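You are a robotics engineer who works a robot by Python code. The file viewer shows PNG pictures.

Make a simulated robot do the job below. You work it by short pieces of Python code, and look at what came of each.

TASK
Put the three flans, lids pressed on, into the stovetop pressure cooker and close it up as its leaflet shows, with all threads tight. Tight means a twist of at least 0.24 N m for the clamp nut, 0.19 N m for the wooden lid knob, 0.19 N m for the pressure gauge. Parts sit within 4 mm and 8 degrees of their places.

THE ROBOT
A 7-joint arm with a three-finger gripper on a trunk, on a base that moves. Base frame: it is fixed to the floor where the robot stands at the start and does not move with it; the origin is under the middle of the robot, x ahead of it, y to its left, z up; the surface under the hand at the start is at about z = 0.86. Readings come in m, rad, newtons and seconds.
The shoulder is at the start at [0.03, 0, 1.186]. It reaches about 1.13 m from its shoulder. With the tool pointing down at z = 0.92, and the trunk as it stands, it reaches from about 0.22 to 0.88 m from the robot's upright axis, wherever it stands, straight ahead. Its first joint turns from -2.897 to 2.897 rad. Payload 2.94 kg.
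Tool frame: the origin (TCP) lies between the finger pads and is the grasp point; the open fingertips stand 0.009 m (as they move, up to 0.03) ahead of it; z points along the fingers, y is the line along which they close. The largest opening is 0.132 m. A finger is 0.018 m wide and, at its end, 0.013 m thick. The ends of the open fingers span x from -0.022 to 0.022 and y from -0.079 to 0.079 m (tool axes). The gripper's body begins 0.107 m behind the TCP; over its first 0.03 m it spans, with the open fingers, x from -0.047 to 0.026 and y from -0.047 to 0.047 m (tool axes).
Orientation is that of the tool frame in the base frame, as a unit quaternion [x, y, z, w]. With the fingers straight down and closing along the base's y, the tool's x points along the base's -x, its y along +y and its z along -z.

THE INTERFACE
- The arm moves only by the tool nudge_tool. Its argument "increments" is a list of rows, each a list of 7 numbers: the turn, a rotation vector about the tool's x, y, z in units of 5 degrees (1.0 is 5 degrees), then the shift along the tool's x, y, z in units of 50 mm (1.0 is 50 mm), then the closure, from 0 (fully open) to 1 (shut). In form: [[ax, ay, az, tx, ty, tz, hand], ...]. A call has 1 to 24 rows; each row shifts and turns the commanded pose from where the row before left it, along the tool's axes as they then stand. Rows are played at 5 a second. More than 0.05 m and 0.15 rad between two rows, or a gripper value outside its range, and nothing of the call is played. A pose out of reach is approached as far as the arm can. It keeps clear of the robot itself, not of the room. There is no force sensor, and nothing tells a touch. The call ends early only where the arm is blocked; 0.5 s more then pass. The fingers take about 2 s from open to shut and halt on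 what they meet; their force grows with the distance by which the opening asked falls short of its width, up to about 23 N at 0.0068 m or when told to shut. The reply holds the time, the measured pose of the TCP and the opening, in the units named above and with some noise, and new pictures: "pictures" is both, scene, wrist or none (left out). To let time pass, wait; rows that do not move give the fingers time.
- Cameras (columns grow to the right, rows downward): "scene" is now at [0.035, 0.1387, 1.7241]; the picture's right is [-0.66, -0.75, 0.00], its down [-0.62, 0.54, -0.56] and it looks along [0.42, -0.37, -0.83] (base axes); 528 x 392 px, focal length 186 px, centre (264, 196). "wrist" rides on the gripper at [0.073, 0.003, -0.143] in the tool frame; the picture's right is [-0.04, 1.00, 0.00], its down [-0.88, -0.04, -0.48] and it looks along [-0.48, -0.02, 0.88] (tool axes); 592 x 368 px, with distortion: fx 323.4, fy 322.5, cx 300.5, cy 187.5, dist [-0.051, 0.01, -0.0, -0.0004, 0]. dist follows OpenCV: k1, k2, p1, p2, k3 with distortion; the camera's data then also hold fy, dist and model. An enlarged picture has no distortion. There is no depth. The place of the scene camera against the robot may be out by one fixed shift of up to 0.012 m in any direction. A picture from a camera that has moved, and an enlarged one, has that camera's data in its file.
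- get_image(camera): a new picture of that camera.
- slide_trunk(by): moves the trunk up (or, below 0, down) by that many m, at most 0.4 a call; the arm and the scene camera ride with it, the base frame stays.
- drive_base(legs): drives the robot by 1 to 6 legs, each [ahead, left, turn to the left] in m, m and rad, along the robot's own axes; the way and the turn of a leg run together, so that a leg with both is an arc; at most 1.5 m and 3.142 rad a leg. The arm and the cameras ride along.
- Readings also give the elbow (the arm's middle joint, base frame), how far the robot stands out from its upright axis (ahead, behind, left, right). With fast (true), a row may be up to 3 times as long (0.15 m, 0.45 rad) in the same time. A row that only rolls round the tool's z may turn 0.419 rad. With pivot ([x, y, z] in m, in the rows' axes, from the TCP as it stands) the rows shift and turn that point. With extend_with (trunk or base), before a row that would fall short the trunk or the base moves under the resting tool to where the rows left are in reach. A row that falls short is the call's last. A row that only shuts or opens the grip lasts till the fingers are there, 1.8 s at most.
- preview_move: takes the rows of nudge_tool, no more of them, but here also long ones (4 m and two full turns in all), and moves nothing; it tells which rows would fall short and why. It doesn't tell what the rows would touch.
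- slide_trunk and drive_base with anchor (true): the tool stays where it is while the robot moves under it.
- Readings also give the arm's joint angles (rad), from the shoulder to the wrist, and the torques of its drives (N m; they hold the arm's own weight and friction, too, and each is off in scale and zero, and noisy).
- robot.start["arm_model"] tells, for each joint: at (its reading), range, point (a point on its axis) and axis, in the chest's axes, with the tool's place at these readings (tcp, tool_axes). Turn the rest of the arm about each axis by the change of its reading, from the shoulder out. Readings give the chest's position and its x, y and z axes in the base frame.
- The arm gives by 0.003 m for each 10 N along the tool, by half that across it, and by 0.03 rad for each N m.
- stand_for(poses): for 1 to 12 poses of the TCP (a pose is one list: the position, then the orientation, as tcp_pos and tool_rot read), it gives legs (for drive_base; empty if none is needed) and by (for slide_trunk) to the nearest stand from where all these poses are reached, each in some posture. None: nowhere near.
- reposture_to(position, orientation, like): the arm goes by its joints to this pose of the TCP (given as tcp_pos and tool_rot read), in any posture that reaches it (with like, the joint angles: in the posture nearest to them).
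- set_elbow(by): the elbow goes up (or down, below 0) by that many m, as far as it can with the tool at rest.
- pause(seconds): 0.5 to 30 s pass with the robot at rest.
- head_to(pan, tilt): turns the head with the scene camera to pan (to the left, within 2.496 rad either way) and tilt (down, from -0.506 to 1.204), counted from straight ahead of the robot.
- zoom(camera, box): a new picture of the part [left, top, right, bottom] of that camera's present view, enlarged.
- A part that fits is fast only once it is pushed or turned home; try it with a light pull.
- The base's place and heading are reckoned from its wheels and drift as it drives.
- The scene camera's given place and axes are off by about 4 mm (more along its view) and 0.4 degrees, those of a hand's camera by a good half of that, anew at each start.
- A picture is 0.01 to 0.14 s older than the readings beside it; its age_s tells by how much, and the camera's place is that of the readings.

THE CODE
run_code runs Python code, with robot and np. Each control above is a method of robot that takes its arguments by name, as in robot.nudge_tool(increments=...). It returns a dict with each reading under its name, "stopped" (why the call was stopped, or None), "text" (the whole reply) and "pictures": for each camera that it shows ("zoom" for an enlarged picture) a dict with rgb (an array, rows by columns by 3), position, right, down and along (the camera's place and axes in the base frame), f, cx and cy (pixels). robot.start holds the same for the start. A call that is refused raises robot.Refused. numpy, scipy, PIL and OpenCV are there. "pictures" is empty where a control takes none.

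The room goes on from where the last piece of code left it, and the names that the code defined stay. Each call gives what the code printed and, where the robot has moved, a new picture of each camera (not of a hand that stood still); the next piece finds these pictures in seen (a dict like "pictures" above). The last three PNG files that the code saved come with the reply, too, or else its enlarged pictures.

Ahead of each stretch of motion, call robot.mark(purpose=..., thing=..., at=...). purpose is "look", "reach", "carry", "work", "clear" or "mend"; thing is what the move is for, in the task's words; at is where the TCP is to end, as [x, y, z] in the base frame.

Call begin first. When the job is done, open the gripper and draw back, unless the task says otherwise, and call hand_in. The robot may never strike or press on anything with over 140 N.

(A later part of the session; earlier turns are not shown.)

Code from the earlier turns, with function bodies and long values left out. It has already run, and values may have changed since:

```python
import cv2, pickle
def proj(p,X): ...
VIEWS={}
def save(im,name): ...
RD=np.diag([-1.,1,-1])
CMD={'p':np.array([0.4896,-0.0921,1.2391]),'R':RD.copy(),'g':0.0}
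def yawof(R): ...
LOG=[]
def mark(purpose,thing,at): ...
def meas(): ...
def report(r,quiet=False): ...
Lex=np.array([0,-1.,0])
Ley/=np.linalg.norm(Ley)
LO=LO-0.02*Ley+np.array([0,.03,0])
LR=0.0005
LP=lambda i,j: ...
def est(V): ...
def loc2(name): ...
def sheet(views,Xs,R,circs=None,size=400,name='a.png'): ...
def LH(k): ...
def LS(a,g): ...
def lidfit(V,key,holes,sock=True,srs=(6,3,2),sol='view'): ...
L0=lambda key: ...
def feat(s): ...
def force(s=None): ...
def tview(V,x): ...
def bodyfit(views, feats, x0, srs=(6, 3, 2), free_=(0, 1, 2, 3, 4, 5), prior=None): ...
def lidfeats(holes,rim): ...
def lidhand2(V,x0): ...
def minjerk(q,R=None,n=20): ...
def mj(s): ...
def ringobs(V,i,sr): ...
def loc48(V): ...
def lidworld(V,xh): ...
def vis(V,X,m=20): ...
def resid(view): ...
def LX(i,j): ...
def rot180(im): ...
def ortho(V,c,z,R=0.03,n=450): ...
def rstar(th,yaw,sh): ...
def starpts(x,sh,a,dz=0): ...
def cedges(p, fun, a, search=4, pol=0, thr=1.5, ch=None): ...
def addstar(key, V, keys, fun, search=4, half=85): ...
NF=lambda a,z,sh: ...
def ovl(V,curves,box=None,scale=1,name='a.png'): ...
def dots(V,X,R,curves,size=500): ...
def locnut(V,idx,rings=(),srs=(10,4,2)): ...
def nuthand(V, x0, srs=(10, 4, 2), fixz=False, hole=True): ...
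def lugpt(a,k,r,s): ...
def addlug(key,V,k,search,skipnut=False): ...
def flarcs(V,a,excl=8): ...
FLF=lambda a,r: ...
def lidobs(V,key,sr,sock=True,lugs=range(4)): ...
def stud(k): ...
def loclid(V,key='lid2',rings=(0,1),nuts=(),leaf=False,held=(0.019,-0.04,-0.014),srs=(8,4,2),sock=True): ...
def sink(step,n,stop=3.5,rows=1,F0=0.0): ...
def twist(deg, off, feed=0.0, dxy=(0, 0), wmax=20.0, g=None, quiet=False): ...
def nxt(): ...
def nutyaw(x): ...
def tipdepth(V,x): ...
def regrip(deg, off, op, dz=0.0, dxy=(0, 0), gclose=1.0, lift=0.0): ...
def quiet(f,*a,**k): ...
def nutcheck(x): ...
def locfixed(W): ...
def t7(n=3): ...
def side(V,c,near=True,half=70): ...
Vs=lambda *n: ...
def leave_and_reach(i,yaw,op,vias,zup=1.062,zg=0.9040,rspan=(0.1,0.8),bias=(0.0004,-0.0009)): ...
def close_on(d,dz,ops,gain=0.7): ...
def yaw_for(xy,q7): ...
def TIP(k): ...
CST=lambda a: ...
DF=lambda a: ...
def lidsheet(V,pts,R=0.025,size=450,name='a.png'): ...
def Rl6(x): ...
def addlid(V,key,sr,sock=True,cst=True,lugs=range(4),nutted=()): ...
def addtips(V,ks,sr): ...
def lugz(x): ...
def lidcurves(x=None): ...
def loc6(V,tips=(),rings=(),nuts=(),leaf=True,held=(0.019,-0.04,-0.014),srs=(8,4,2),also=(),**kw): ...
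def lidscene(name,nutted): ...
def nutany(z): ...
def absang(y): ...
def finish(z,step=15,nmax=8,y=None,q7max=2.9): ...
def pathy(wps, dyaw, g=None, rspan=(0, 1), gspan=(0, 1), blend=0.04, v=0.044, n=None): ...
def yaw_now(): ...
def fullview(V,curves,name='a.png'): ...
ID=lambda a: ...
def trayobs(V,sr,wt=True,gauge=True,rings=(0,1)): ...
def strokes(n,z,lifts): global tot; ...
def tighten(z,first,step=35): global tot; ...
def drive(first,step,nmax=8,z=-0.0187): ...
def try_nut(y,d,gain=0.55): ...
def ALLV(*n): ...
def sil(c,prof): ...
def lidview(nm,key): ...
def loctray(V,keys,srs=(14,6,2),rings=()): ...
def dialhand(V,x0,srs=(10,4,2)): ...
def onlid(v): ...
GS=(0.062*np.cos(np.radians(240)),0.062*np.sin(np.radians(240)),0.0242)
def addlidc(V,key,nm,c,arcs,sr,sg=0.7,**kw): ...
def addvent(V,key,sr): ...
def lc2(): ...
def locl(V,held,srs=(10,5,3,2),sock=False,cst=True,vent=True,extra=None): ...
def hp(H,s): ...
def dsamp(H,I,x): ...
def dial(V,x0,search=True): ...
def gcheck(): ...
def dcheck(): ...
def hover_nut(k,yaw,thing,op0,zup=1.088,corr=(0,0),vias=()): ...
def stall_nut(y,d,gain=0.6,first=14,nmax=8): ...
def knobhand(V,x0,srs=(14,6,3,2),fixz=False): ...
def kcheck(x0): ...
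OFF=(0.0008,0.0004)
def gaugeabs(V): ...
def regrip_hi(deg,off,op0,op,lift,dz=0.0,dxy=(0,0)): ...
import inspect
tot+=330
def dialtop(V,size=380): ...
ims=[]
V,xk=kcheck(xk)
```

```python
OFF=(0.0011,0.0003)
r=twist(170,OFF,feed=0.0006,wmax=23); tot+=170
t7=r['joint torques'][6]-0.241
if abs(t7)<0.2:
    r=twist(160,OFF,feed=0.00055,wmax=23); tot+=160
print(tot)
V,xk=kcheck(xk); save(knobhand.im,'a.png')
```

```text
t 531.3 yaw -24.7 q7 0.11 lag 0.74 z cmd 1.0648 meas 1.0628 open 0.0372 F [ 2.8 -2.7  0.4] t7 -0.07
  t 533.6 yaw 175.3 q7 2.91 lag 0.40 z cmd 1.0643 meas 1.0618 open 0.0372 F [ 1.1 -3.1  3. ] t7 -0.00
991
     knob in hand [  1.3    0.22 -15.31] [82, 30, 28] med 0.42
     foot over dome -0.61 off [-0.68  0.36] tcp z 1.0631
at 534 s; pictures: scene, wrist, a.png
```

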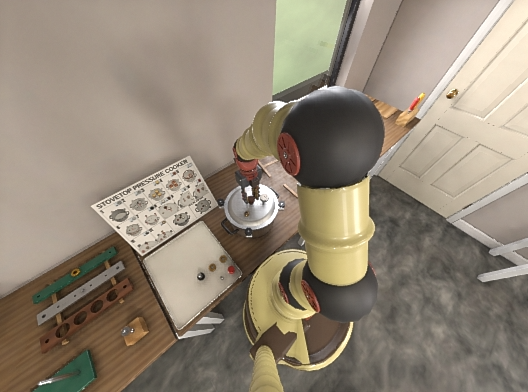

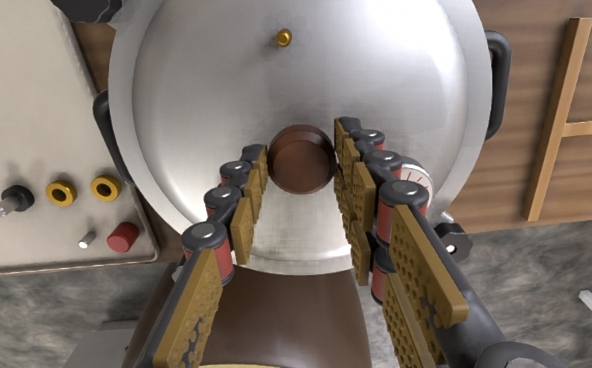

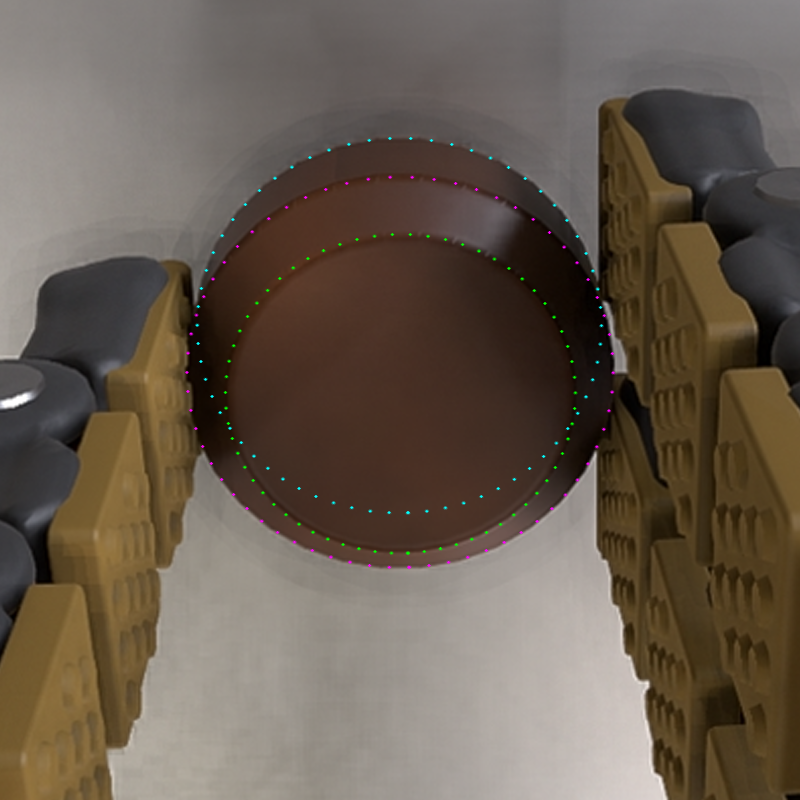

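```python
mark('work','wooden lid knob',[0.4206,-0.122,1.064])
regrip_hi(160,OFF,0.041,0.045,0.006,dz=0.0,dxy=(0,0))
r=twist(82,OFF,feed=0.0003,wmax=23); tot+=82
def t7avg(n=6):
    v=[]
    for i in range(n):
        s=robot.get_image(camera='wrist'); 
        if 'joint torques' in s: v.append(s['joint torques'][6]-0.241)
    return np.mean(v) if v else None
print(tot,t7avg())
```

```text
regrip t 537.5 yaw -24.7 q7 0.12 open 0.0374 F [-1.3 -2.3 -0.9] t7 -0.04 
  t 538.9 yaw -106.7 q7 1.56 lag 0.10 z cmd 1.0640 meas 1.0613 open 0.0374 F [ 1.7 -0.1  1.1] t7 0.01
1073 None
at 539 s; pictures: scene, wrist
```

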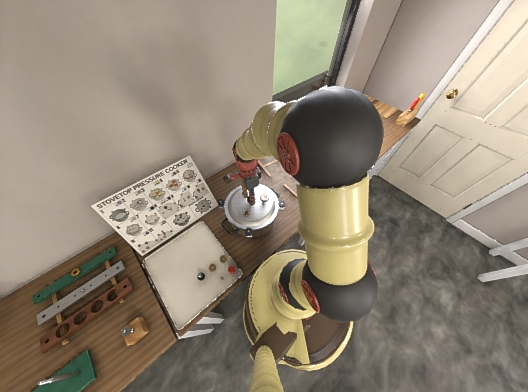

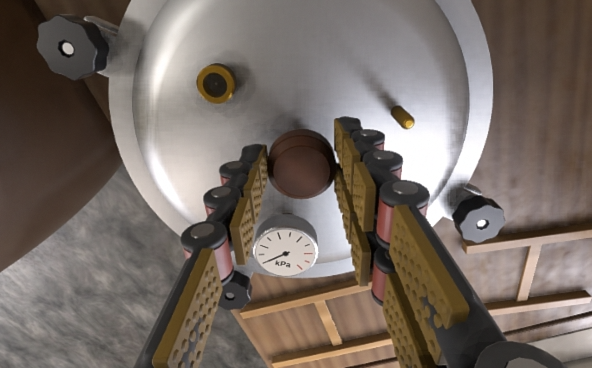

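```python
for i in range(6):
    r=twist(8,OFF); tot+=8
    t7=r['joint torques'][6]-0.241
    if abs(t7)>0.33: break
print(tot)
V,xk=kcheck(xk); gaugeabs(V); save(knobhand.im,'a.png')
```

```text
t 539.7 yaw -114.7 q7 1.69 lag 0.17 z cmd 1.0640 meas 1.0599 open 0.0374 F [ 6.6 -1.5 -0.4] t7 0.06
  t 540.4 yaw -122.7 q7 1.82 lag 0.37 z cmd 1.0640 meas 1.0606 open 0.0374 F [ 6.8 -1.2  0.7] t7 -0.00
  t 541.3 yaw -130.7 q7 1.97 lag 0.26 z cmd 1.0640 meas 1.0613 open 0.0374 F [5.5 0.4 0.1] t7 -0.10
  t 542.0 yaw -138.7 q7 2.11 lag 0.40 z cmd 1.0640 meas 1.0611 open 0.0374 F [5.2 0.3 1.1] t7 -0.02
  t 542.6 yaw -146.7 q7 2.24 lag 0.51 z cmd 1.0640 meas 1.0611 open 0.0374 F [ 3.4 -0.9  0.6] t7 -0.33
1113
     knob in hand [  2.91   0.32 -15.83] [31, 14, 9] med 0.90
     foot over dome -2.40 off [-0.5  -0.34] tcp z 1.0618
     gauge heading 139.4
at 543 s; pictures: scene, wrist, a.png
```

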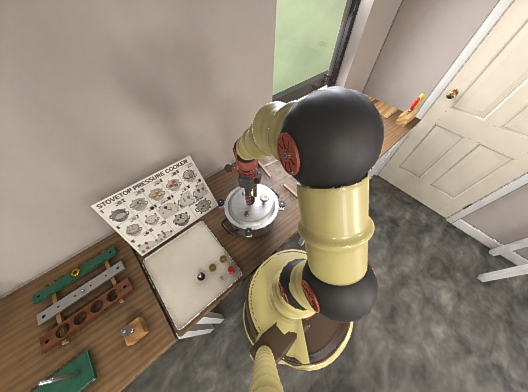

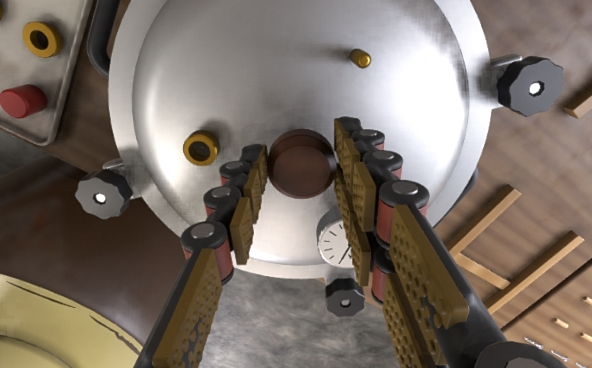

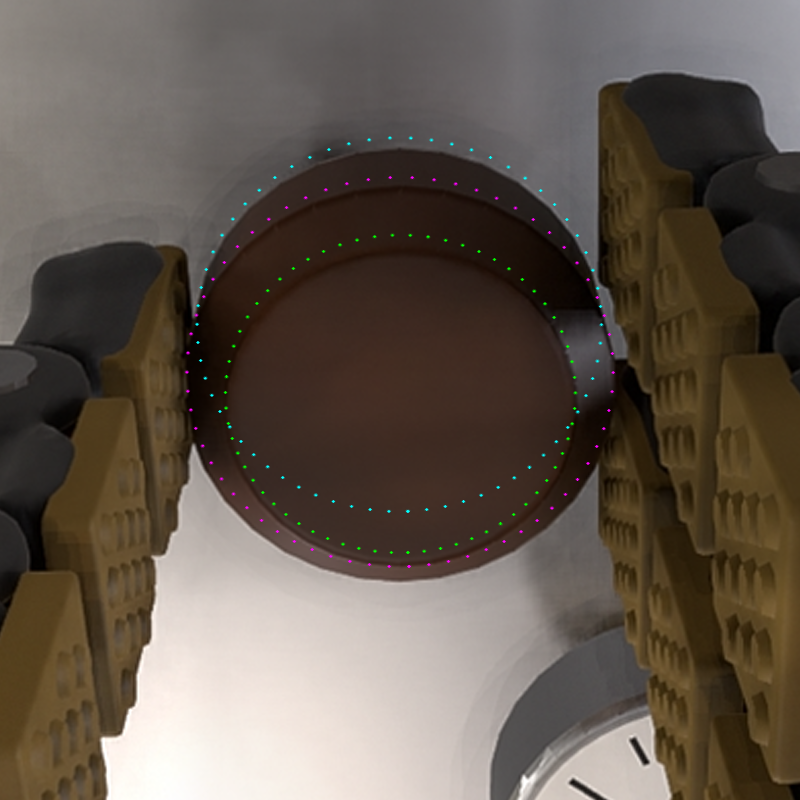

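```python
xk=knobhand(V,xk+[0.0012,0,0],srs=(14,8,4,2)); save(knobhand.im,'a.png')
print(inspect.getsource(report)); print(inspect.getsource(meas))
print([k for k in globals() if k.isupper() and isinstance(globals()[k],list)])
```

```text
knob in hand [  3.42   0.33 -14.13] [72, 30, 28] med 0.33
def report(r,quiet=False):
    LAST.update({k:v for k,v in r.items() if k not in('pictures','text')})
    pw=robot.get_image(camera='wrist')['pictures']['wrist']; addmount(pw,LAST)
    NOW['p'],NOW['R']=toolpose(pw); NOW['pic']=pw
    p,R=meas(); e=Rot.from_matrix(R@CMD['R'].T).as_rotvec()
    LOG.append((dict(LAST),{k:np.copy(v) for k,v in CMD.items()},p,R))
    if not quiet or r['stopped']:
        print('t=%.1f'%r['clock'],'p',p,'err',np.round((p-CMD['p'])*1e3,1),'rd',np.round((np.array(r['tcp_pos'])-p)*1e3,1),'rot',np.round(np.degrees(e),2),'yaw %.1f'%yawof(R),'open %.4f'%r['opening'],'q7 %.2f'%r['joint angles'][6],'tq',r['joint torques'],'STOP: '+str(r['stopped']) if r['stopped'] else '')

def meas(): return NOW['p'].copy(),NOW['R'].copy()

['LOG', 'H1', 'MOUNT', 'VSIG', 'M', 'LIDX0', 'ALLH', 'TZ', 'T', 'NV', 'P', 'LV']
at 543 s; pictures: a.png
```

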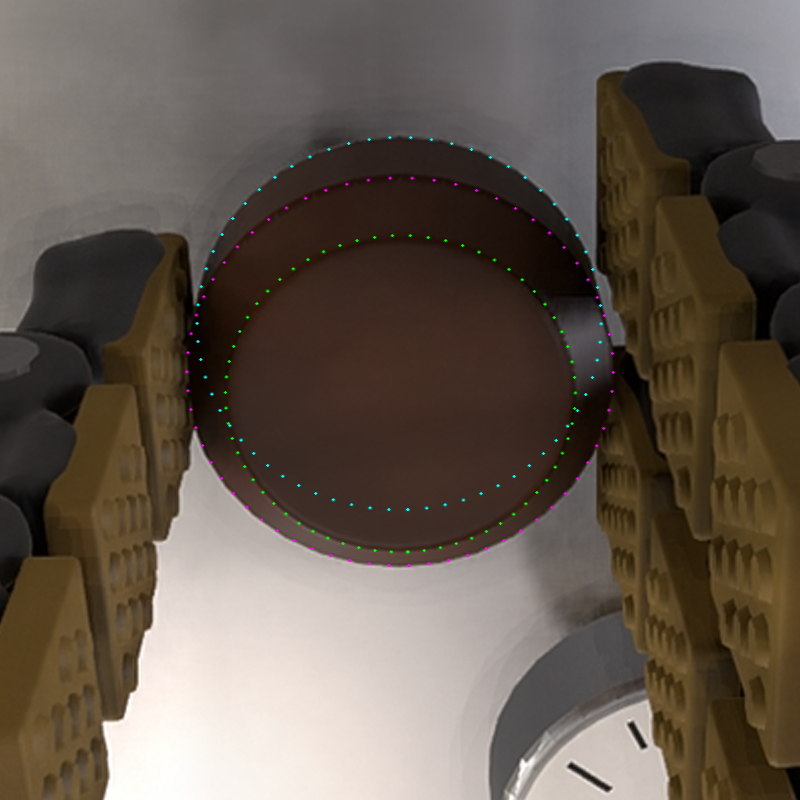

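```python
for s,c,p,R in LOG[-75:]:
    lag=(yawof(R)-yawof(c['R'])+180)%360-180
    print('%.1f yaw %.1f q7 %.2f t7 %.2f lag %.2f open %.4f p %s'%(s['clock'],yawof(c['R']),s['joint angles'][6],s['joint torques'][6]-0.241,lag,s['opening'],np.round(c['p'],4)))
```

```text
381.8 yaw 162.3 q7 -2.87 t7 0.02 lag -0.05 open 0.0326 p [ 0.5178 -0.0171  1.0582]
382.8 yaw 162.3 q7 -2.87 t7 -0.00 lag -0.11 open 0.0326 p [ 0.52   -0.0174  1.0552]
383.5 yaw 162.3 q7 -2.87 t7 -0.06 lag -0.06 open 0.0326 p [ 0.52   -0.0174  1.0497]
384.5 yaw 162.3 q7 -2.87 t7 -0.04 lag -0.10 open 0.0326 p [ 0.52   -0.0175  1.0412]
388.1 yaw -168.7 q7 2.90 t7 -0.00 lag 0.20 open 0.0326 p [ 0.5196 -0.0172  1.039 ]
393.6 yaw 161.3 q7 -2.86 t7 -0.02 lag 0.01 open 0.0328 p [ 0.5196 -0.0177  1.0382]
397.2 yaw -168.7 q7 2.91 t7 -0.05 lag -0.09 open 0.0328 p [ 0.5193 -0.0174  1.037 ]
402.3 yaw 161.3 q7 -2.85 t7 -0.13 lag 0.10 open 0.0328 p [ 0.5196 -0.0177  1.037 ]
405.9 yaw -168.7 q7 2.90 t7 -0.01 lag -0.03 open 0.0315 p [ 0.5193 -0.0174  1.0359]
411.0 yaw 161.3 q7 -2.85 t7 -0.00 lag -0.09 open 0.0327 p [ 0.5196 -0.0177  1.0359]
414.6 yaw -168.7 q7 2.90 t7 0.06 lag 0.14 open 0.0327 p [ 0.5193 -0.0174  1.0347]
419.3 yaw 125.7 q7 -2.24 t7 0.08 lag 0.23 open 0.0314 p [ 0.5201 -0.0204  1.0353]
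420.7 yaw 55.7 q7 -1.01 t7 -0.05 lag 0.07 open 0.0314 p [ 0.5168 -0.0206  1.0351]
421.6 yaw 37.7 q7 -0.70 t7 0.15 lag 0.32 open 0.0314 p [ 0.5166 -0.0201  1.035 ]
422.5 yaw 19.7 q7 -0.39 t7 0.11 lag 0.26 open 0.0314 p [ 0.5161 -0.0193  1.0349]
423.6 yaw 1.7 q7 -0.08 t7 0.17 lag 0.45 open 0.0314 p [ 0.5159 -0.0184  1.0349]
424.6 yaw -16.3 q7 0.24 t7 0.14 lag 0.24 open 0.0314 p [ 0.516  -0.0175  1.0348]
425.5 yaw -34.3 q7 0.56 t7 0.33 lag 0.37 open 0.0314 p [ 0.5167 -0.017   1.0348]
426.4 yaw -52.3 q7 0.87 t7 0.26 lag 0.77 open 0.0314 p [ 0.5175 -0.0165  1.0347]
427.3 yaw -70.3 q7 1.19 t7 0.22 lag 0.63 open 0.0314 p [ 0.5183 -0.0161  1.0346]
428.5 yaw -110.3 q7 1.88 t7 0.42 lag 0.90 open 0.0314 p [ 0.5203 -0.016   1.0345]
429.3 yaw -125.3 q7 2.13 t7 0.48 lag 1.15 open 0.0316 p [ 0.521  -0.0164  1.0344]
430.1 yaw -125.3 q7 2.15 t7 0.03 lag 0.13 open 0.0437 p [ 0.521  -0.0164  1.0344]
433.6 yaw -58.4 q7 0.61 t7 -0.05 lag 0.06 open 0.0437 p [ 0.5234 -0.216   1.048 ]
435.3 yaw -58.4 q7 0.60 t7 0.15 lag 0.10 open 0.0309 p [ 0.5237 -0.2175  1.0349]
436.0 yaw -61.6 q7 0.64 t7 0.61 lag 1.11 open 0.0315 p [ 0.5239 -0.2174  1.0348]
436.8 yaw -61.6 q7 0.65 t7 0.06 lag 0.18 open 0.0436 p [ 0.5239 -0.2174  1.0348]
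442.5 yaw 80.0 q7 -0.64 t7 -0.07 lag -0.00 open 0.0561 p [0.3406 0.2972 0.916 ]
443.9 yaw 80.0 q7 -0.64 t7 -0.03 lag 0.01 open 0.0414 p [0.341  0.2964 0.916 ]
448.2 yaw 139.4 q7 -2.91 t7 0.12 lag 0.13 open 0.0414 p [ 0.3905 -0.1767  1.0723]
449.4 yaw 139.4 q7 -2.90 t7 -0.09 lag 0.06 open 0.0414 p [ 0.3911 -0.1759  1.0681]
450.5 yaw 139.4 q7 -2.90 t7 -0.03 lag 0.09 open 0.0414 p [ 0.3907 -0.177   1.0651]
451.7 yaw 139.4 q7 -2.90 t7 0.02 lag -0.01 open 0.0414 p [ 0.3907 -0.177   1.0633]
452.4 yaw 139.4 q7 -2.90 t7 0.06 lag 0.18 open 0.0414 p [ 0.3907 -0.177   1.0615]
452.7 yaw 139.4 q7 -2.90 t7 0.01 lag 0.18 open 0.0414 p [ 0.3907 -0.177   1.0597]
456.3 yaw 167.4 q7 2.90 t7 0.02 lag 0.10 open 0.0414 p [ 0.3908 -0.1768  1.0589]
461.7 yaw 137.4 q7 -2.86 t7 0.11 lag 0.45 open 0.0414 p [ 0.3906 -0.1775  1.0594]
465.3 yaw 167.4 q7 2.90 t7 -0.03 lag -0.08 open 0.0414 p [ 0.3906 -0.1773  1.058 ]
470.7 yaw 137.4 q7 -2.87 t7 -0.03 lag 0.46 open 0.0408 p [ 0.3906 -0.1775  1.058 ]
473.3 yaw -62.6 q7 0.62 t7 0.05 lag 0.18 open 0.0408 p [ 0.39   -0.177   1.0573]
474.4 yaw -107.6 q7 1.41 t7 -0.10 lag 0.30 open 0.0408 p [ 0.3903 -0.1769  1.0572]
475.5 yaw -152.6 q7 2.19 t7 -0.01 lag 0.19 open 0.0408 p [ 0.3905 -0.177   1.057 ]
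476.6 yaw 167.4 q7 2.90 t7 0.02 lag -0.02 open 0.0408 p [ 0.3906 -0.1773  1.0569]
482.0 yaw 137.4 q7 -2.87 t7 0.03 lag 0.36 open 0.0408 p [ 0.3906 -0.1775  1.0569]
483.6 yaw 47.4 q7 -1.31 t7 0.48 lag 0.77 open 0.0408 p [ 0.39   -0.1777  1.0565]
484.7 yaw -12.6 q7 -0.26 t7 0.57 lag 0.75 open 0.0411 p [ 0.3898 -0.1773  1.0562]
485.4 yaw -12.6 q7 -0.25 t7 -0.02 lag 0.38 open 0.0517 p [ 0.3898 -0.1773  1.0562]
487.2 yaw 14.7 q7 -0.93 t7 0.13 lag 0.32 open 0.0440 p [ 0.3211 -0.2263  1.048 ]
489.0 yaw 14.7 q7 -0.93 t7 -0.12 lag 0.22 open 0.0315 p [ 0.3213 -0.2258  1.0342]
489.8 yaw 4.7 q7 -0.76 t7 0.40 lag 1.02 open 0.0320 p [ 0.3212 -0.2253  1.0342]
490.6 yaw 4.7 q7 -0.75 t7 -0.04 lag 0.22 open 0.0436 p [ 0.3212 -0.2253  1.0342]
494.7 yaw 58.0 q7 -1.06 t7 0.01 lag 0.10 open 0.0436 p [ 0.516 -0.021  1.048]
496.7 yaw 58.0 q7 -1.06 t7 0.05 lag 0.07 open 0.0314 p [ 0.5185 -0.0208  1.034 ]
497.4 yaw 52.0 q7 -0.98 t7 0.40 lag 1.42 open 0.0314 p [ 0.5182 -0.0206  1.0339]
498.3 yaw 52.0 q7 -0.96 t7 -0.02 lag 0.24 open 0.0438 p [ 0.5182 -0.0206  1.0339]
501.9 yaw 90.0 q7 -0.70 t7 -0.01 lag 0.39 open 0.0540 p [0.3417 0.3638 0.9222]
503.7 yaw 90.0 q7 -0.71 t7 -0.03 lag 0.42 open 0.0372 p [0.3437 0.3638 0.9212]
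507.5 yaw 146.3 q7 -2.88 t7 0.03 lag 0.28 open 0.0372 p [ 0.4206 -0.1222  1.0819]
508.5 yaw 146.3 q7 -2.87 t7 0.05 lag 0.39 open 0.0372 p [ 0.4215 -0.1215  1.0777]
509.8 yaw 146.3 q7 -2.87 t7 -0.03 lag 0.37 open 0.0372 p [ 0.4211 -0.1218  1.0702]
510.4 yaw 146.3 q7 -2.87 t7 -0.04 lag 0.30 open 0.0372 p [ 0.4211 -0.1218  1.0682]
510.8 yaw 146.3 q7 -2.87 t7 -0.04 lag 0.33 open 0.0372 p [ 0.4211 -0.1218  1.0662]
514.4 yaw 175.3 q7 2.92 t7 0.07 lag 0.13 open 0.0372 p [ 0.4208 -0.1214  1.0656]
519.9 yaw 145.3 q7 -2.85 t7 0.02 lag 0.18 open 0.0372 p [ 0.4206 -0.122   1.0666]
523.5 yaw 175.3 q7 2.92 t7 0.01 lag -0.11 open 0.0372 p [ 0.4205 -0.1215  1.0654]
529.1 yaw 145.3 q7 -2.85 t7 -0.11 lag 0.27 open 0.0372 p [ 0.4209 -0.122   1.0654]
531.3 yaw -24.7 q7 0.11 t7 -0.07 lag 0.74 open 0.0372 p [ 0.4187 -0.1214  1.0648]
533.6 yaw 175.3 q7 2.91 t7 -0.00 lag 0.40 open 0.0372 p [ 0.4209 -0.1214  1.0643]
537.5 yaw -24.7 q7 0.12 t7 -0.04 lag 0.22 open 0.0374 p [ 0.4187 -0.1214  1.0643]
538.9 yaw -106.7 q7 1.56 t7 0.01 lag 0.10 open 0.0374 p [ 0.4199 -0.1204  1.064 ]
539.7 yaw -114.7 q7 1.69 t7 0.06 lag 0.17 open 0.0374 p [ 0.42   -0.1205  1.064 ]
540.4 yaw -122.7 q7 1.82 t7 -0.00 lag 0.37 open 0.0374 p [ 0.4202 -0.1205  1.064 ]
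541.3 yaw -130.7 q7 1.97 t7 -0.10 lag 0.26 open 0.0374 p [ 0.4203 -0.1205  1.064 ]
542.0 yaw -138.7 q7 2.11 t7 -0.02 lag 0.40 open 0.0374 p [ 0.4205 -0.1206  1.064 ]
542.6 yaw -146.7 q7 2.24 t7 -0.33 lag 0.51 open 0.0374 p [ 0.4206 -0.1207  1.064 ]
at 543 s; pictures: none, as the robot has not moved
```

```python
OFF=(0.0030,0.0003)
for i in range(4):
    r=twist(10,OFF); tot+=10
    t7=r['joint torques'][6]-0.241
    if t7>0.33: break
print(tot)
V,xk=kcheck(xk); save(knobhand.im,'a.png')
```

```text
t 543.3 yaw -156.7 q7 2.42 lag 0.21 z cmd 1.0640 meas 1.0612 open 0.0374 F [ 3.6 -1.8 -1.5] t7 -0.08
  t 544.0 yaw -166.7 q7 2.59 lag 0.36 z cmd 1.0640 meas 1.0608 open 0.0374 F [ 4.7 -3.  -1.1] t7 0.03
  t 544.7 yaw -176.7 q7 2.77 lag 0.51 z cmd 1.0640 meas 1.0613 open 0.0374 F [ 5.  -3.   0.1] t7 0.07
  t 545.4 yaw 173.3 q7 2.95 lag 0.44 z cmd 1.0640 meas 1.0606 open 0.0374 F [ 5.4 -3.  -0. ] t7 -0.04
1153
     knob in hand [  3.43   0.3  -14.25] [85, 30, 28] med 0.52
     foot over dome -1.04 off [-0.75  0.37] tcp z 1.0616
at 545 s; pictures: scene, wrist, a.png
```

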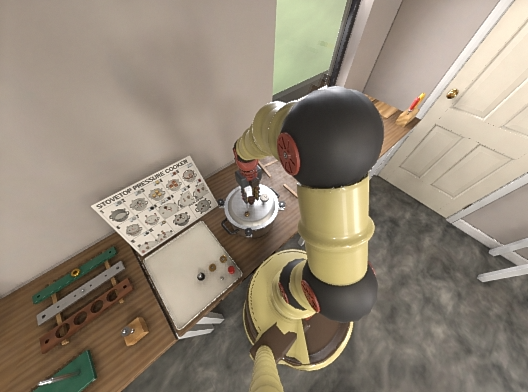

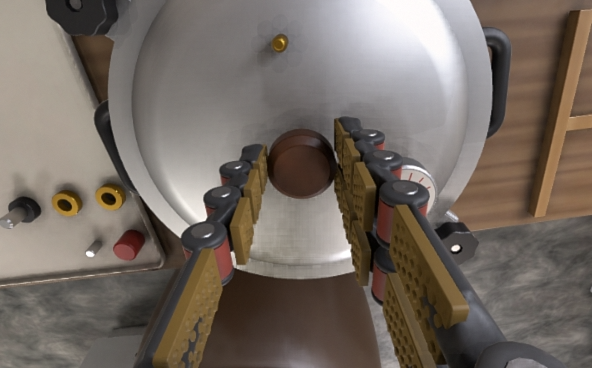

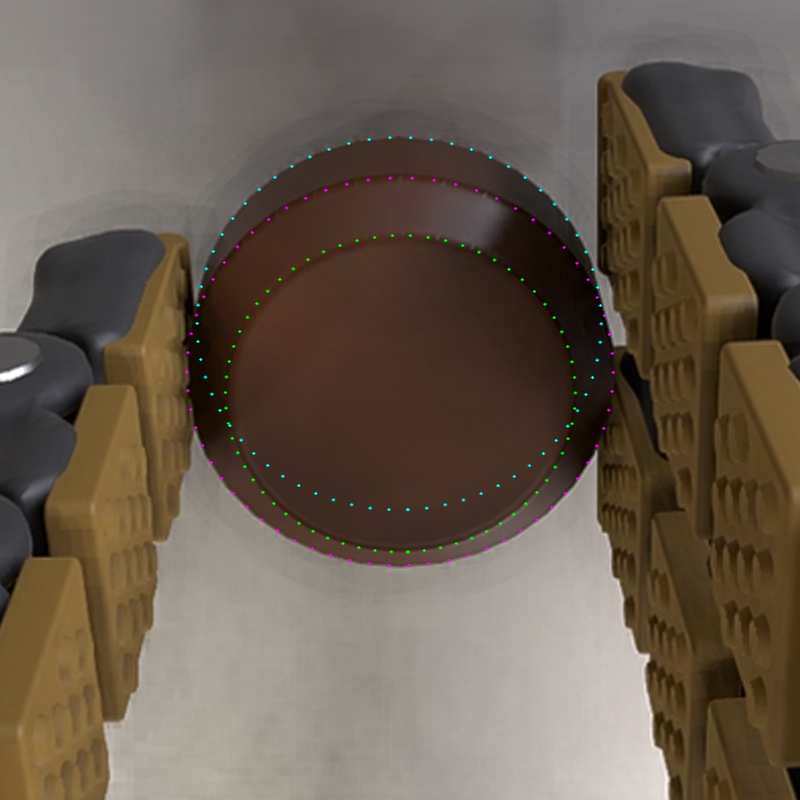

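```python
OFF=(0.0011,0.0003)
piv=np.array([-OFF[0],OFF[1],0.]); c=CMD['p']+CMD['R']@piv; d=np.array([0.4198,-0.1216])-c[:2]; print(c,d)
mark('work','wooden lid knob',[0.4206,-0.122,1.0635])
regrip_hi(330,OFF,0.041,0.045,0.008,dz=-0.0003,dxy=tuple(d))
V,xk=kcheck(np.array([0.0012,0.0003,-0.0148])); gaugeabs(V); save(knobhand.im,'a.png')
```

```text
[ 0.4201 -0.1228  1.064 ] [-0.0003  0.0012]
  regrip t 550.4 yaw 143.3 q7 -2.81 open 0.0373 F [-2.1 -3.7 -0.7] t7 0.03 
     knob in hand [ -1.13   0.36 -12.24] [69, 30, 28] med 0.31
     foot over dome -0.82 off [-0.75  0.53] tcp z 1.0598
     gauge heading 139.4
at 550 s; pictures: scene, wrist, a.png
```

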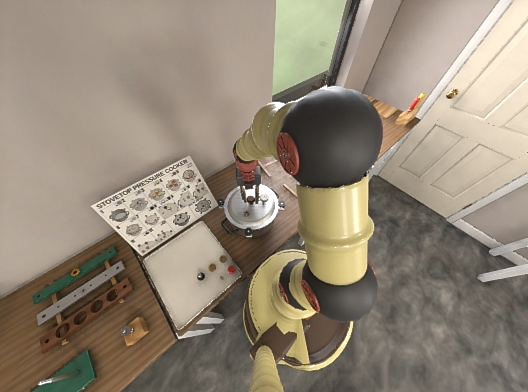

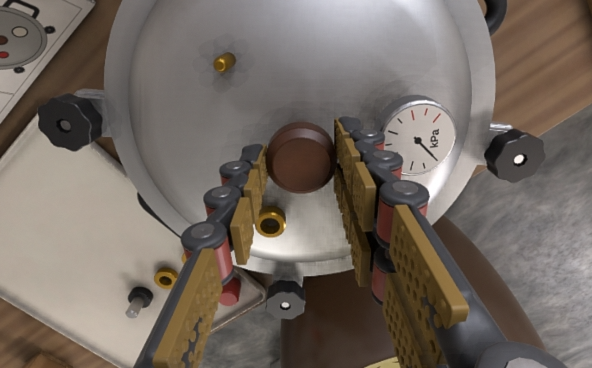

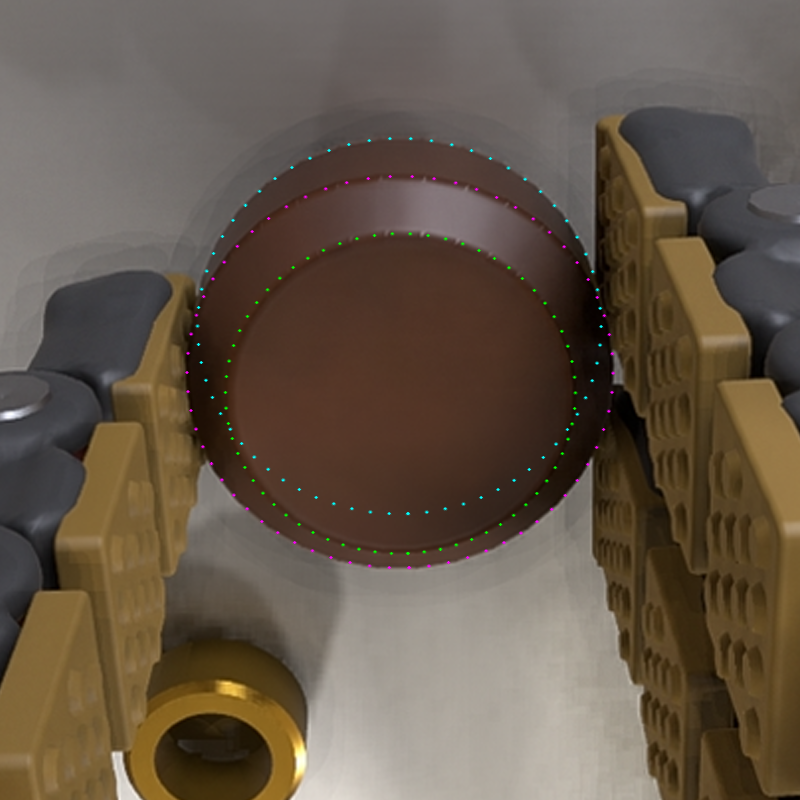

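```python
OFF=(-0.0006,0.0003)
for d_ in (120,90,90,28):
    r=twist(d_,OFF,feed=0.00125*d_/360,wmax=23); tot+=d_
    t7=r['joint torques'][6]-0.241
    if t7>0.25: break
print(tot)
V,xk=kcheck(xk); save(knobhand.im,'a.png')
```

```text
t 552.8 yaw 23.3 q7 -0.73 lag 0.26 z cmd 1.0632 meas 1.0585 open 0.0373 F [ 3.6  1.1 -9.6] t7 -0.15
  t 554.4 yaw -66.7 q7 0.84 lag 0.35 z cmd 1.0629 meas 1.0586 open 0.0373 F [ 0.2 -2.3 -7. ] t7 -0.05
  t 556.1 yaw -156.7 q7 2.41 lag 0.97 z cmd 1.0626 meas 1.0585 open 0.0373 F [-1.8 -4.  -8.9] t7 0.31
1453
     knob in hand [ -0.43   0.49 -12.63] [66, 30, 28] med 0.25
     foot over dome -1.85 off [-0.67 -0.48] tcp z 1.0592
at 556 s; pictures: scene, wrist, a.png
```

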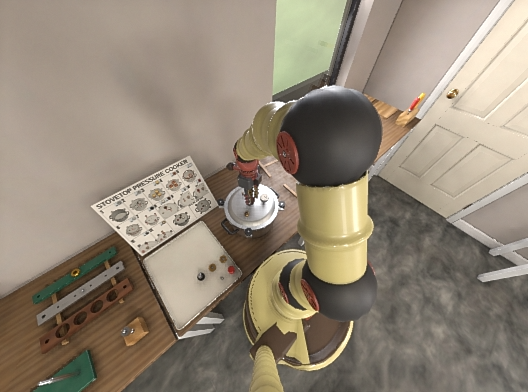

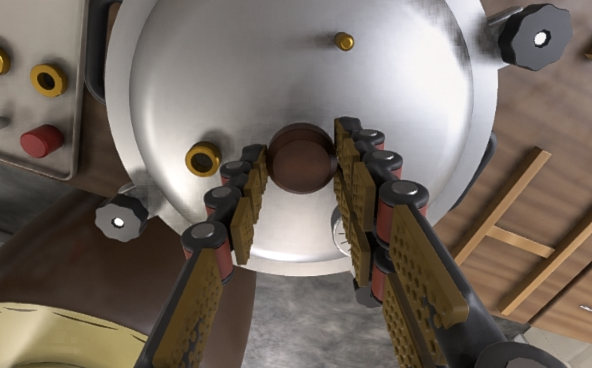

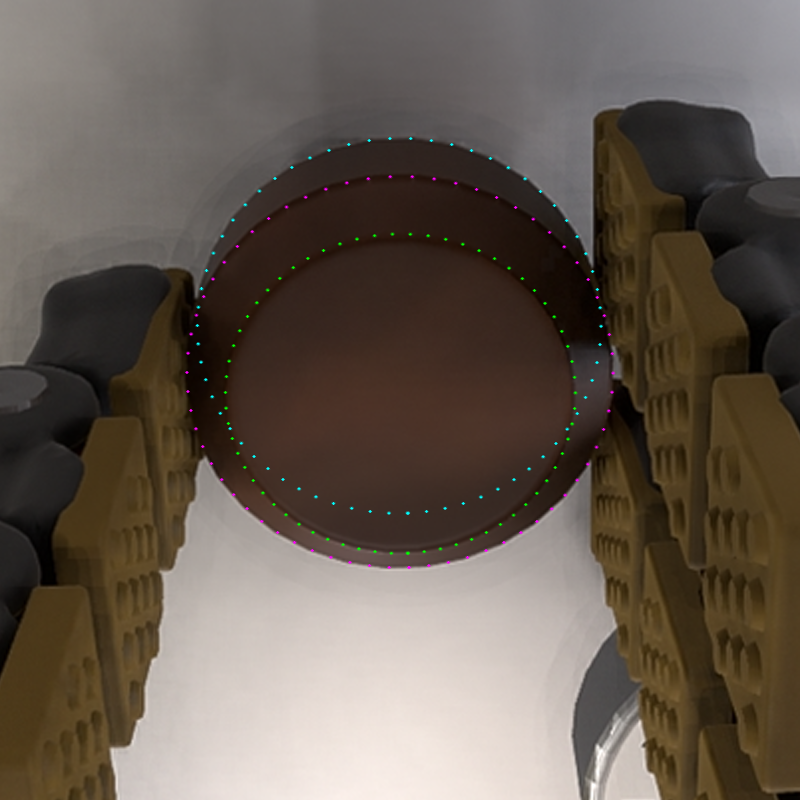

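```python
for d_,f_ in ((12,0.0018),(10,0.0)):
    r=twist(d_,OFF,feed=f_); tot+=d_
print(tot)
V,xk=kcheck(xk); save(knobhand.im,'a.png')
```

```text
t 557.4 yaw -168.7 q7 2.62 lag 0.86 z cmd 1.0608 meas 1.0591 open 0.0373 F [ 0.1 -0.8  1.1] t7 0.38
  t 558.1 yaw -178.7 q7 2.79 lag 1.20 z cmd 1.0608 meas 1.0592 open 0.0373 F [ 2.2 -3.3  0.5] t7 0.35
1475
     knob in hand [  2.21   0.31 -15.76] [47, 0, 8] med 0.42
     foot over dome -4.91 off [-1.36  0.  ] tcp z 1.0592
at 558 s; pictures: scene, wrist, a.png
```

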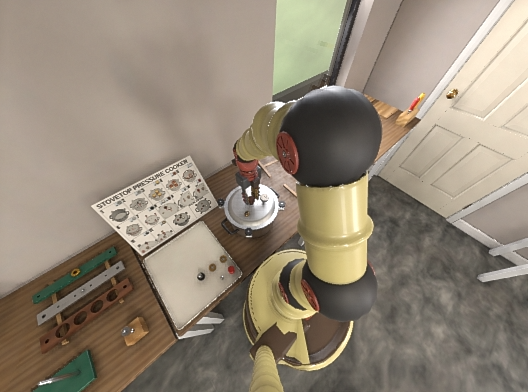

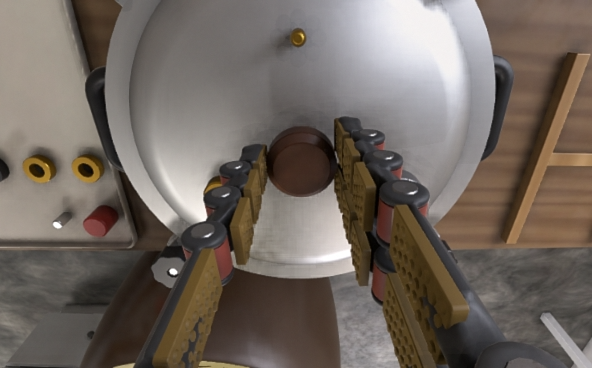

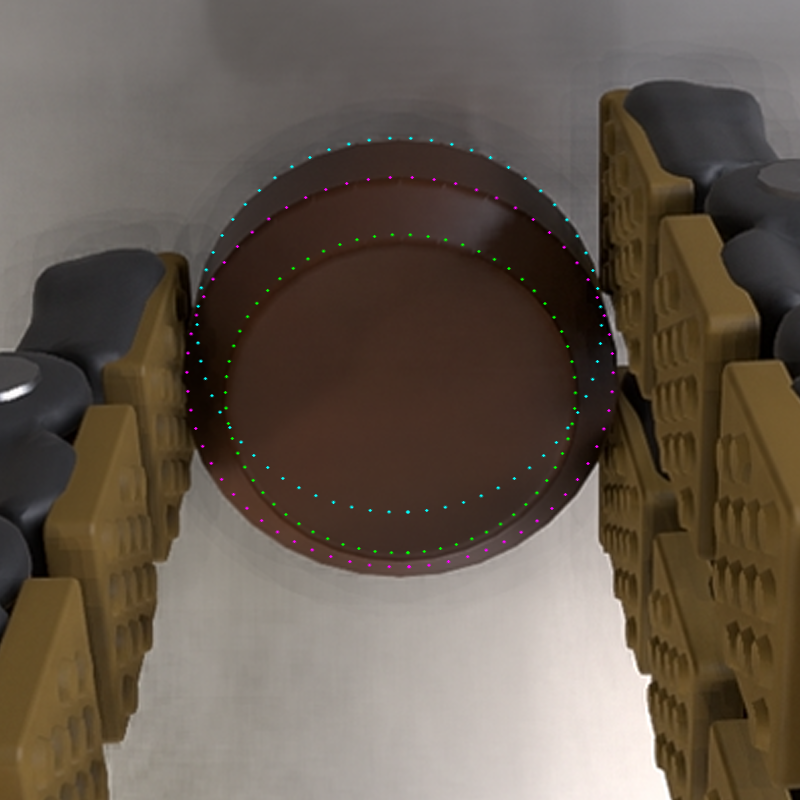

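```python
xk=knobhand(V,np.array([0.001,0.0003,-0.0127]),srs=(14,8,4,2))
p,R=est(V); c=p+R@RD@xk; print('knob top',c)
import os,glob
print(sorted(glob.glob('*.png'))[:80])
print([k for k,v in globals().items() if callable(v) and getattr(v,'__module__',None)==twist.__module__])
z=robot.zoom(camera='scene',box=[90,152,222,256]); save(cv2.resize(z['pictures']['zoom']['rgb'],None,fx=2.5,fy=2.5,interpolation=cv2.INTER_CUBIC),'a.png')
```

```text
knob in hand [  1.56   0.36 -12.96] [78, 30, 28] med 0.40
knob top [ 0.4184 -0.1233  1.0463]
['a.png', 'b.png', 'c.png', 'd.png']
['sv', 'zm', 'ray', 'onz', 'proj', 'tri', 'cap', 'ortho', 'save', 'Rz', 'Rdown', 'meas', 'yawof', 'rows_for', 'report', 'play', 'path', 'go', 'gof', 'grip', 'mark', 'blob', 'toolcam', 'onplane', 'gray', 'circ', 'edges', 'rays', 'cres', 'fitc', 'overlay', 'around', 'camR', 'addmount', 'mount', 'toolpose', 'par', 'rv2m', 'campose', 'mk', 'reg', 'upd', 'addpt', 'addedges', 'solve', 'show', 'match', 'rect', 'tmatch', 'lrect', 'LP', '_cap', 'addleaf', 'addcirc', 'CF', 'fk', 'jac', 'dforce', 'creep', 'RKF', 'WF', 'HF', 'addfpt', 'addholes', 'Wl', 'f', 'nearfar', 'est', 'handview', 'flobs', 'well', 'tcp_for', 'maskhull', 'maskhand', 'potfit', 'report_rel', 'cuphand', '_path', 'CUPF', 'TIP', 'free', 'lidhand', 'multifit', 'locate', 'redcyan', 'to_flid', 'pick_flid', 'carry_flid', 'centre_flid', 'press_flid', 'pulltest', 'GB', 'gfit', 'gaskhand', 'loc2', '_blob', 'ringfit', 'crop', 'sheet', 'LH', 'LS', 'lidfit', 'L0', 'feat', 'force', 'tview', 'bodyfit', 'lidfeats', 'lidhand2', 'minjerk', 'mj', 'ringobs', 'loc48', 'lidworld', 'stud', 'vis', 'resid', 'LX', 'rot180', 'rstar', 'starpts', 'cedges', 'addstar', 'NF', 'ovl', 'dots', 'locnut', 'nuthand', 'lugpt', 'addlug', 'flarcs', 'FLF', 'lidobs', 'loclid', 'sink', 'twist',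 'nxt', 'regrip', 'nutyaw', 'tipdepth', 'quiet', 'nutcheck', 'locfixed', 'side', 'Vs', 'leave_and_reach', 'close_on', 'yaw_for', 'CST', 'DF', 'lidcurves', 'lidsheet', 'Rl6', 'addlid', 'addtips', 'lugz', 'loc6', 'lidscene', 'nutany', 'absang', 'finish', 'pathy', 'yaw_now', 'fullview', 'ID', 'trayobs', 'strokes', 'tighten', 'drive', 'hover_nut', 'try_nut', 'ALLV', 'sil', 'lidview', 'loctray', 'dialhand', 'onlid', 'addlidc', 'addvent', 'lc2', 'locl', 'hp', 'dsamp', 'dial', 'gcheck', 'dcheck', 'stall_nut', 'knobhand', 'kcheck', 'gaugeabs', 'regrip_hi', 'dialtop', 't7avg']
at 558 s; pictures: a.png
```

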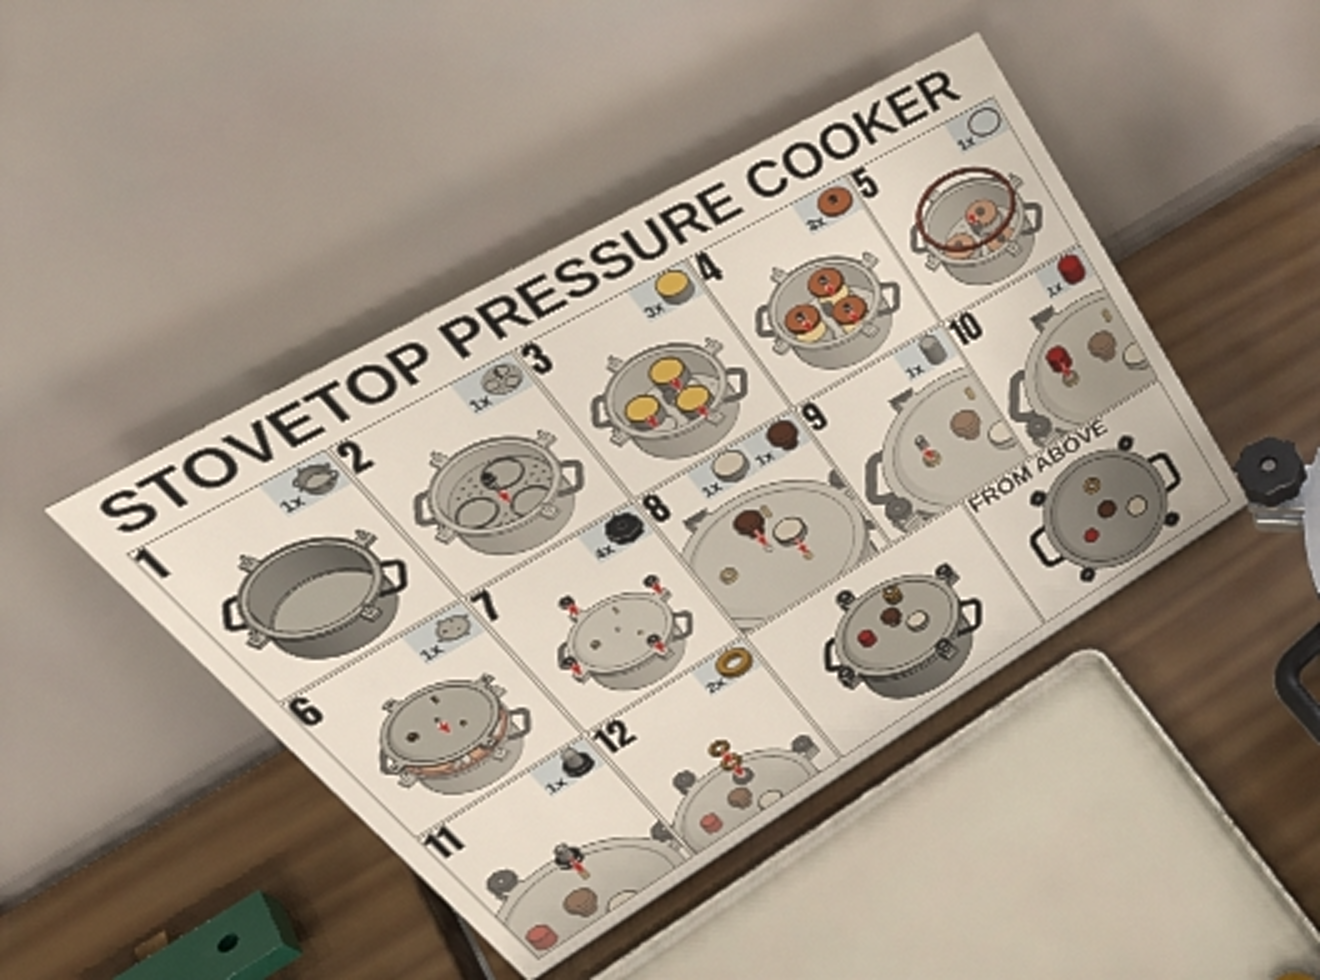

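```python
print(LR)
best=[]
for k,v in VIEWS.items():
    P=np.array([LP(i,j) for i in (100,490,880) for j in (300,500,700)])
    try:
        uv=proj(v,P); h,w=v['rgb'].shape[:2]
        dep=(P-v['position'])@v['along']
        ok=((uv[:,0]>0)&(uv[:,0]<w)&(uv[:,1]>0)&(uv[:,1]<h)&(dep>0))
        best.append((k,int(ok.sum()),round(float(v['f']/dep.mean()),0)))
    except Exception as e: pass
print([b for b in best if b[1]>=4])
```

```text
0.0005
[('w0', 6, 2409.0), ('s0', 9, 1143.0), ('s2', 5, 1371.0), ('s8', 7, 1368.0), ('s11', 8, 1377.0), ('s12', 6, 1377.0), ('s13', 6, 1377.0), ('s14', 6, 1378.0), ('s15', 6, 1371.0), ('s16', 6, 1369.0), ('s17', 8, 1366.0), ('s18', 6, 1369.0), ('s19', 8, 1369.0), ('s20', 8, 1367.0)]
at 558 s; pictures: none, as the robot has not moved
```

```python
def rectc(p,i0,i1,j0,j1,s=2):
    I,J=np.meshgrid(np.arange(i0*s,i1*s)/s,np.arange(j0*s,j1*s)/s); X=LO+I[...,None]*LR*Lex+J[...,None]*LR*Ley
    uv=proj(p,X).astype(np.float32); return cv2.remap(p['rgb'],uv[...,0],uv[...,1],cv2.INTER_CUBIC)
save(rectc(VIEWS['w0'],0,980,250,720,2)[:,:1950],'a.png')
save(rectc(VIEWS['s20'],0,980,250,720,2)[:,:1950],'b.png')
```

```text
at 558 s; pictures: a.png, b.png
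```

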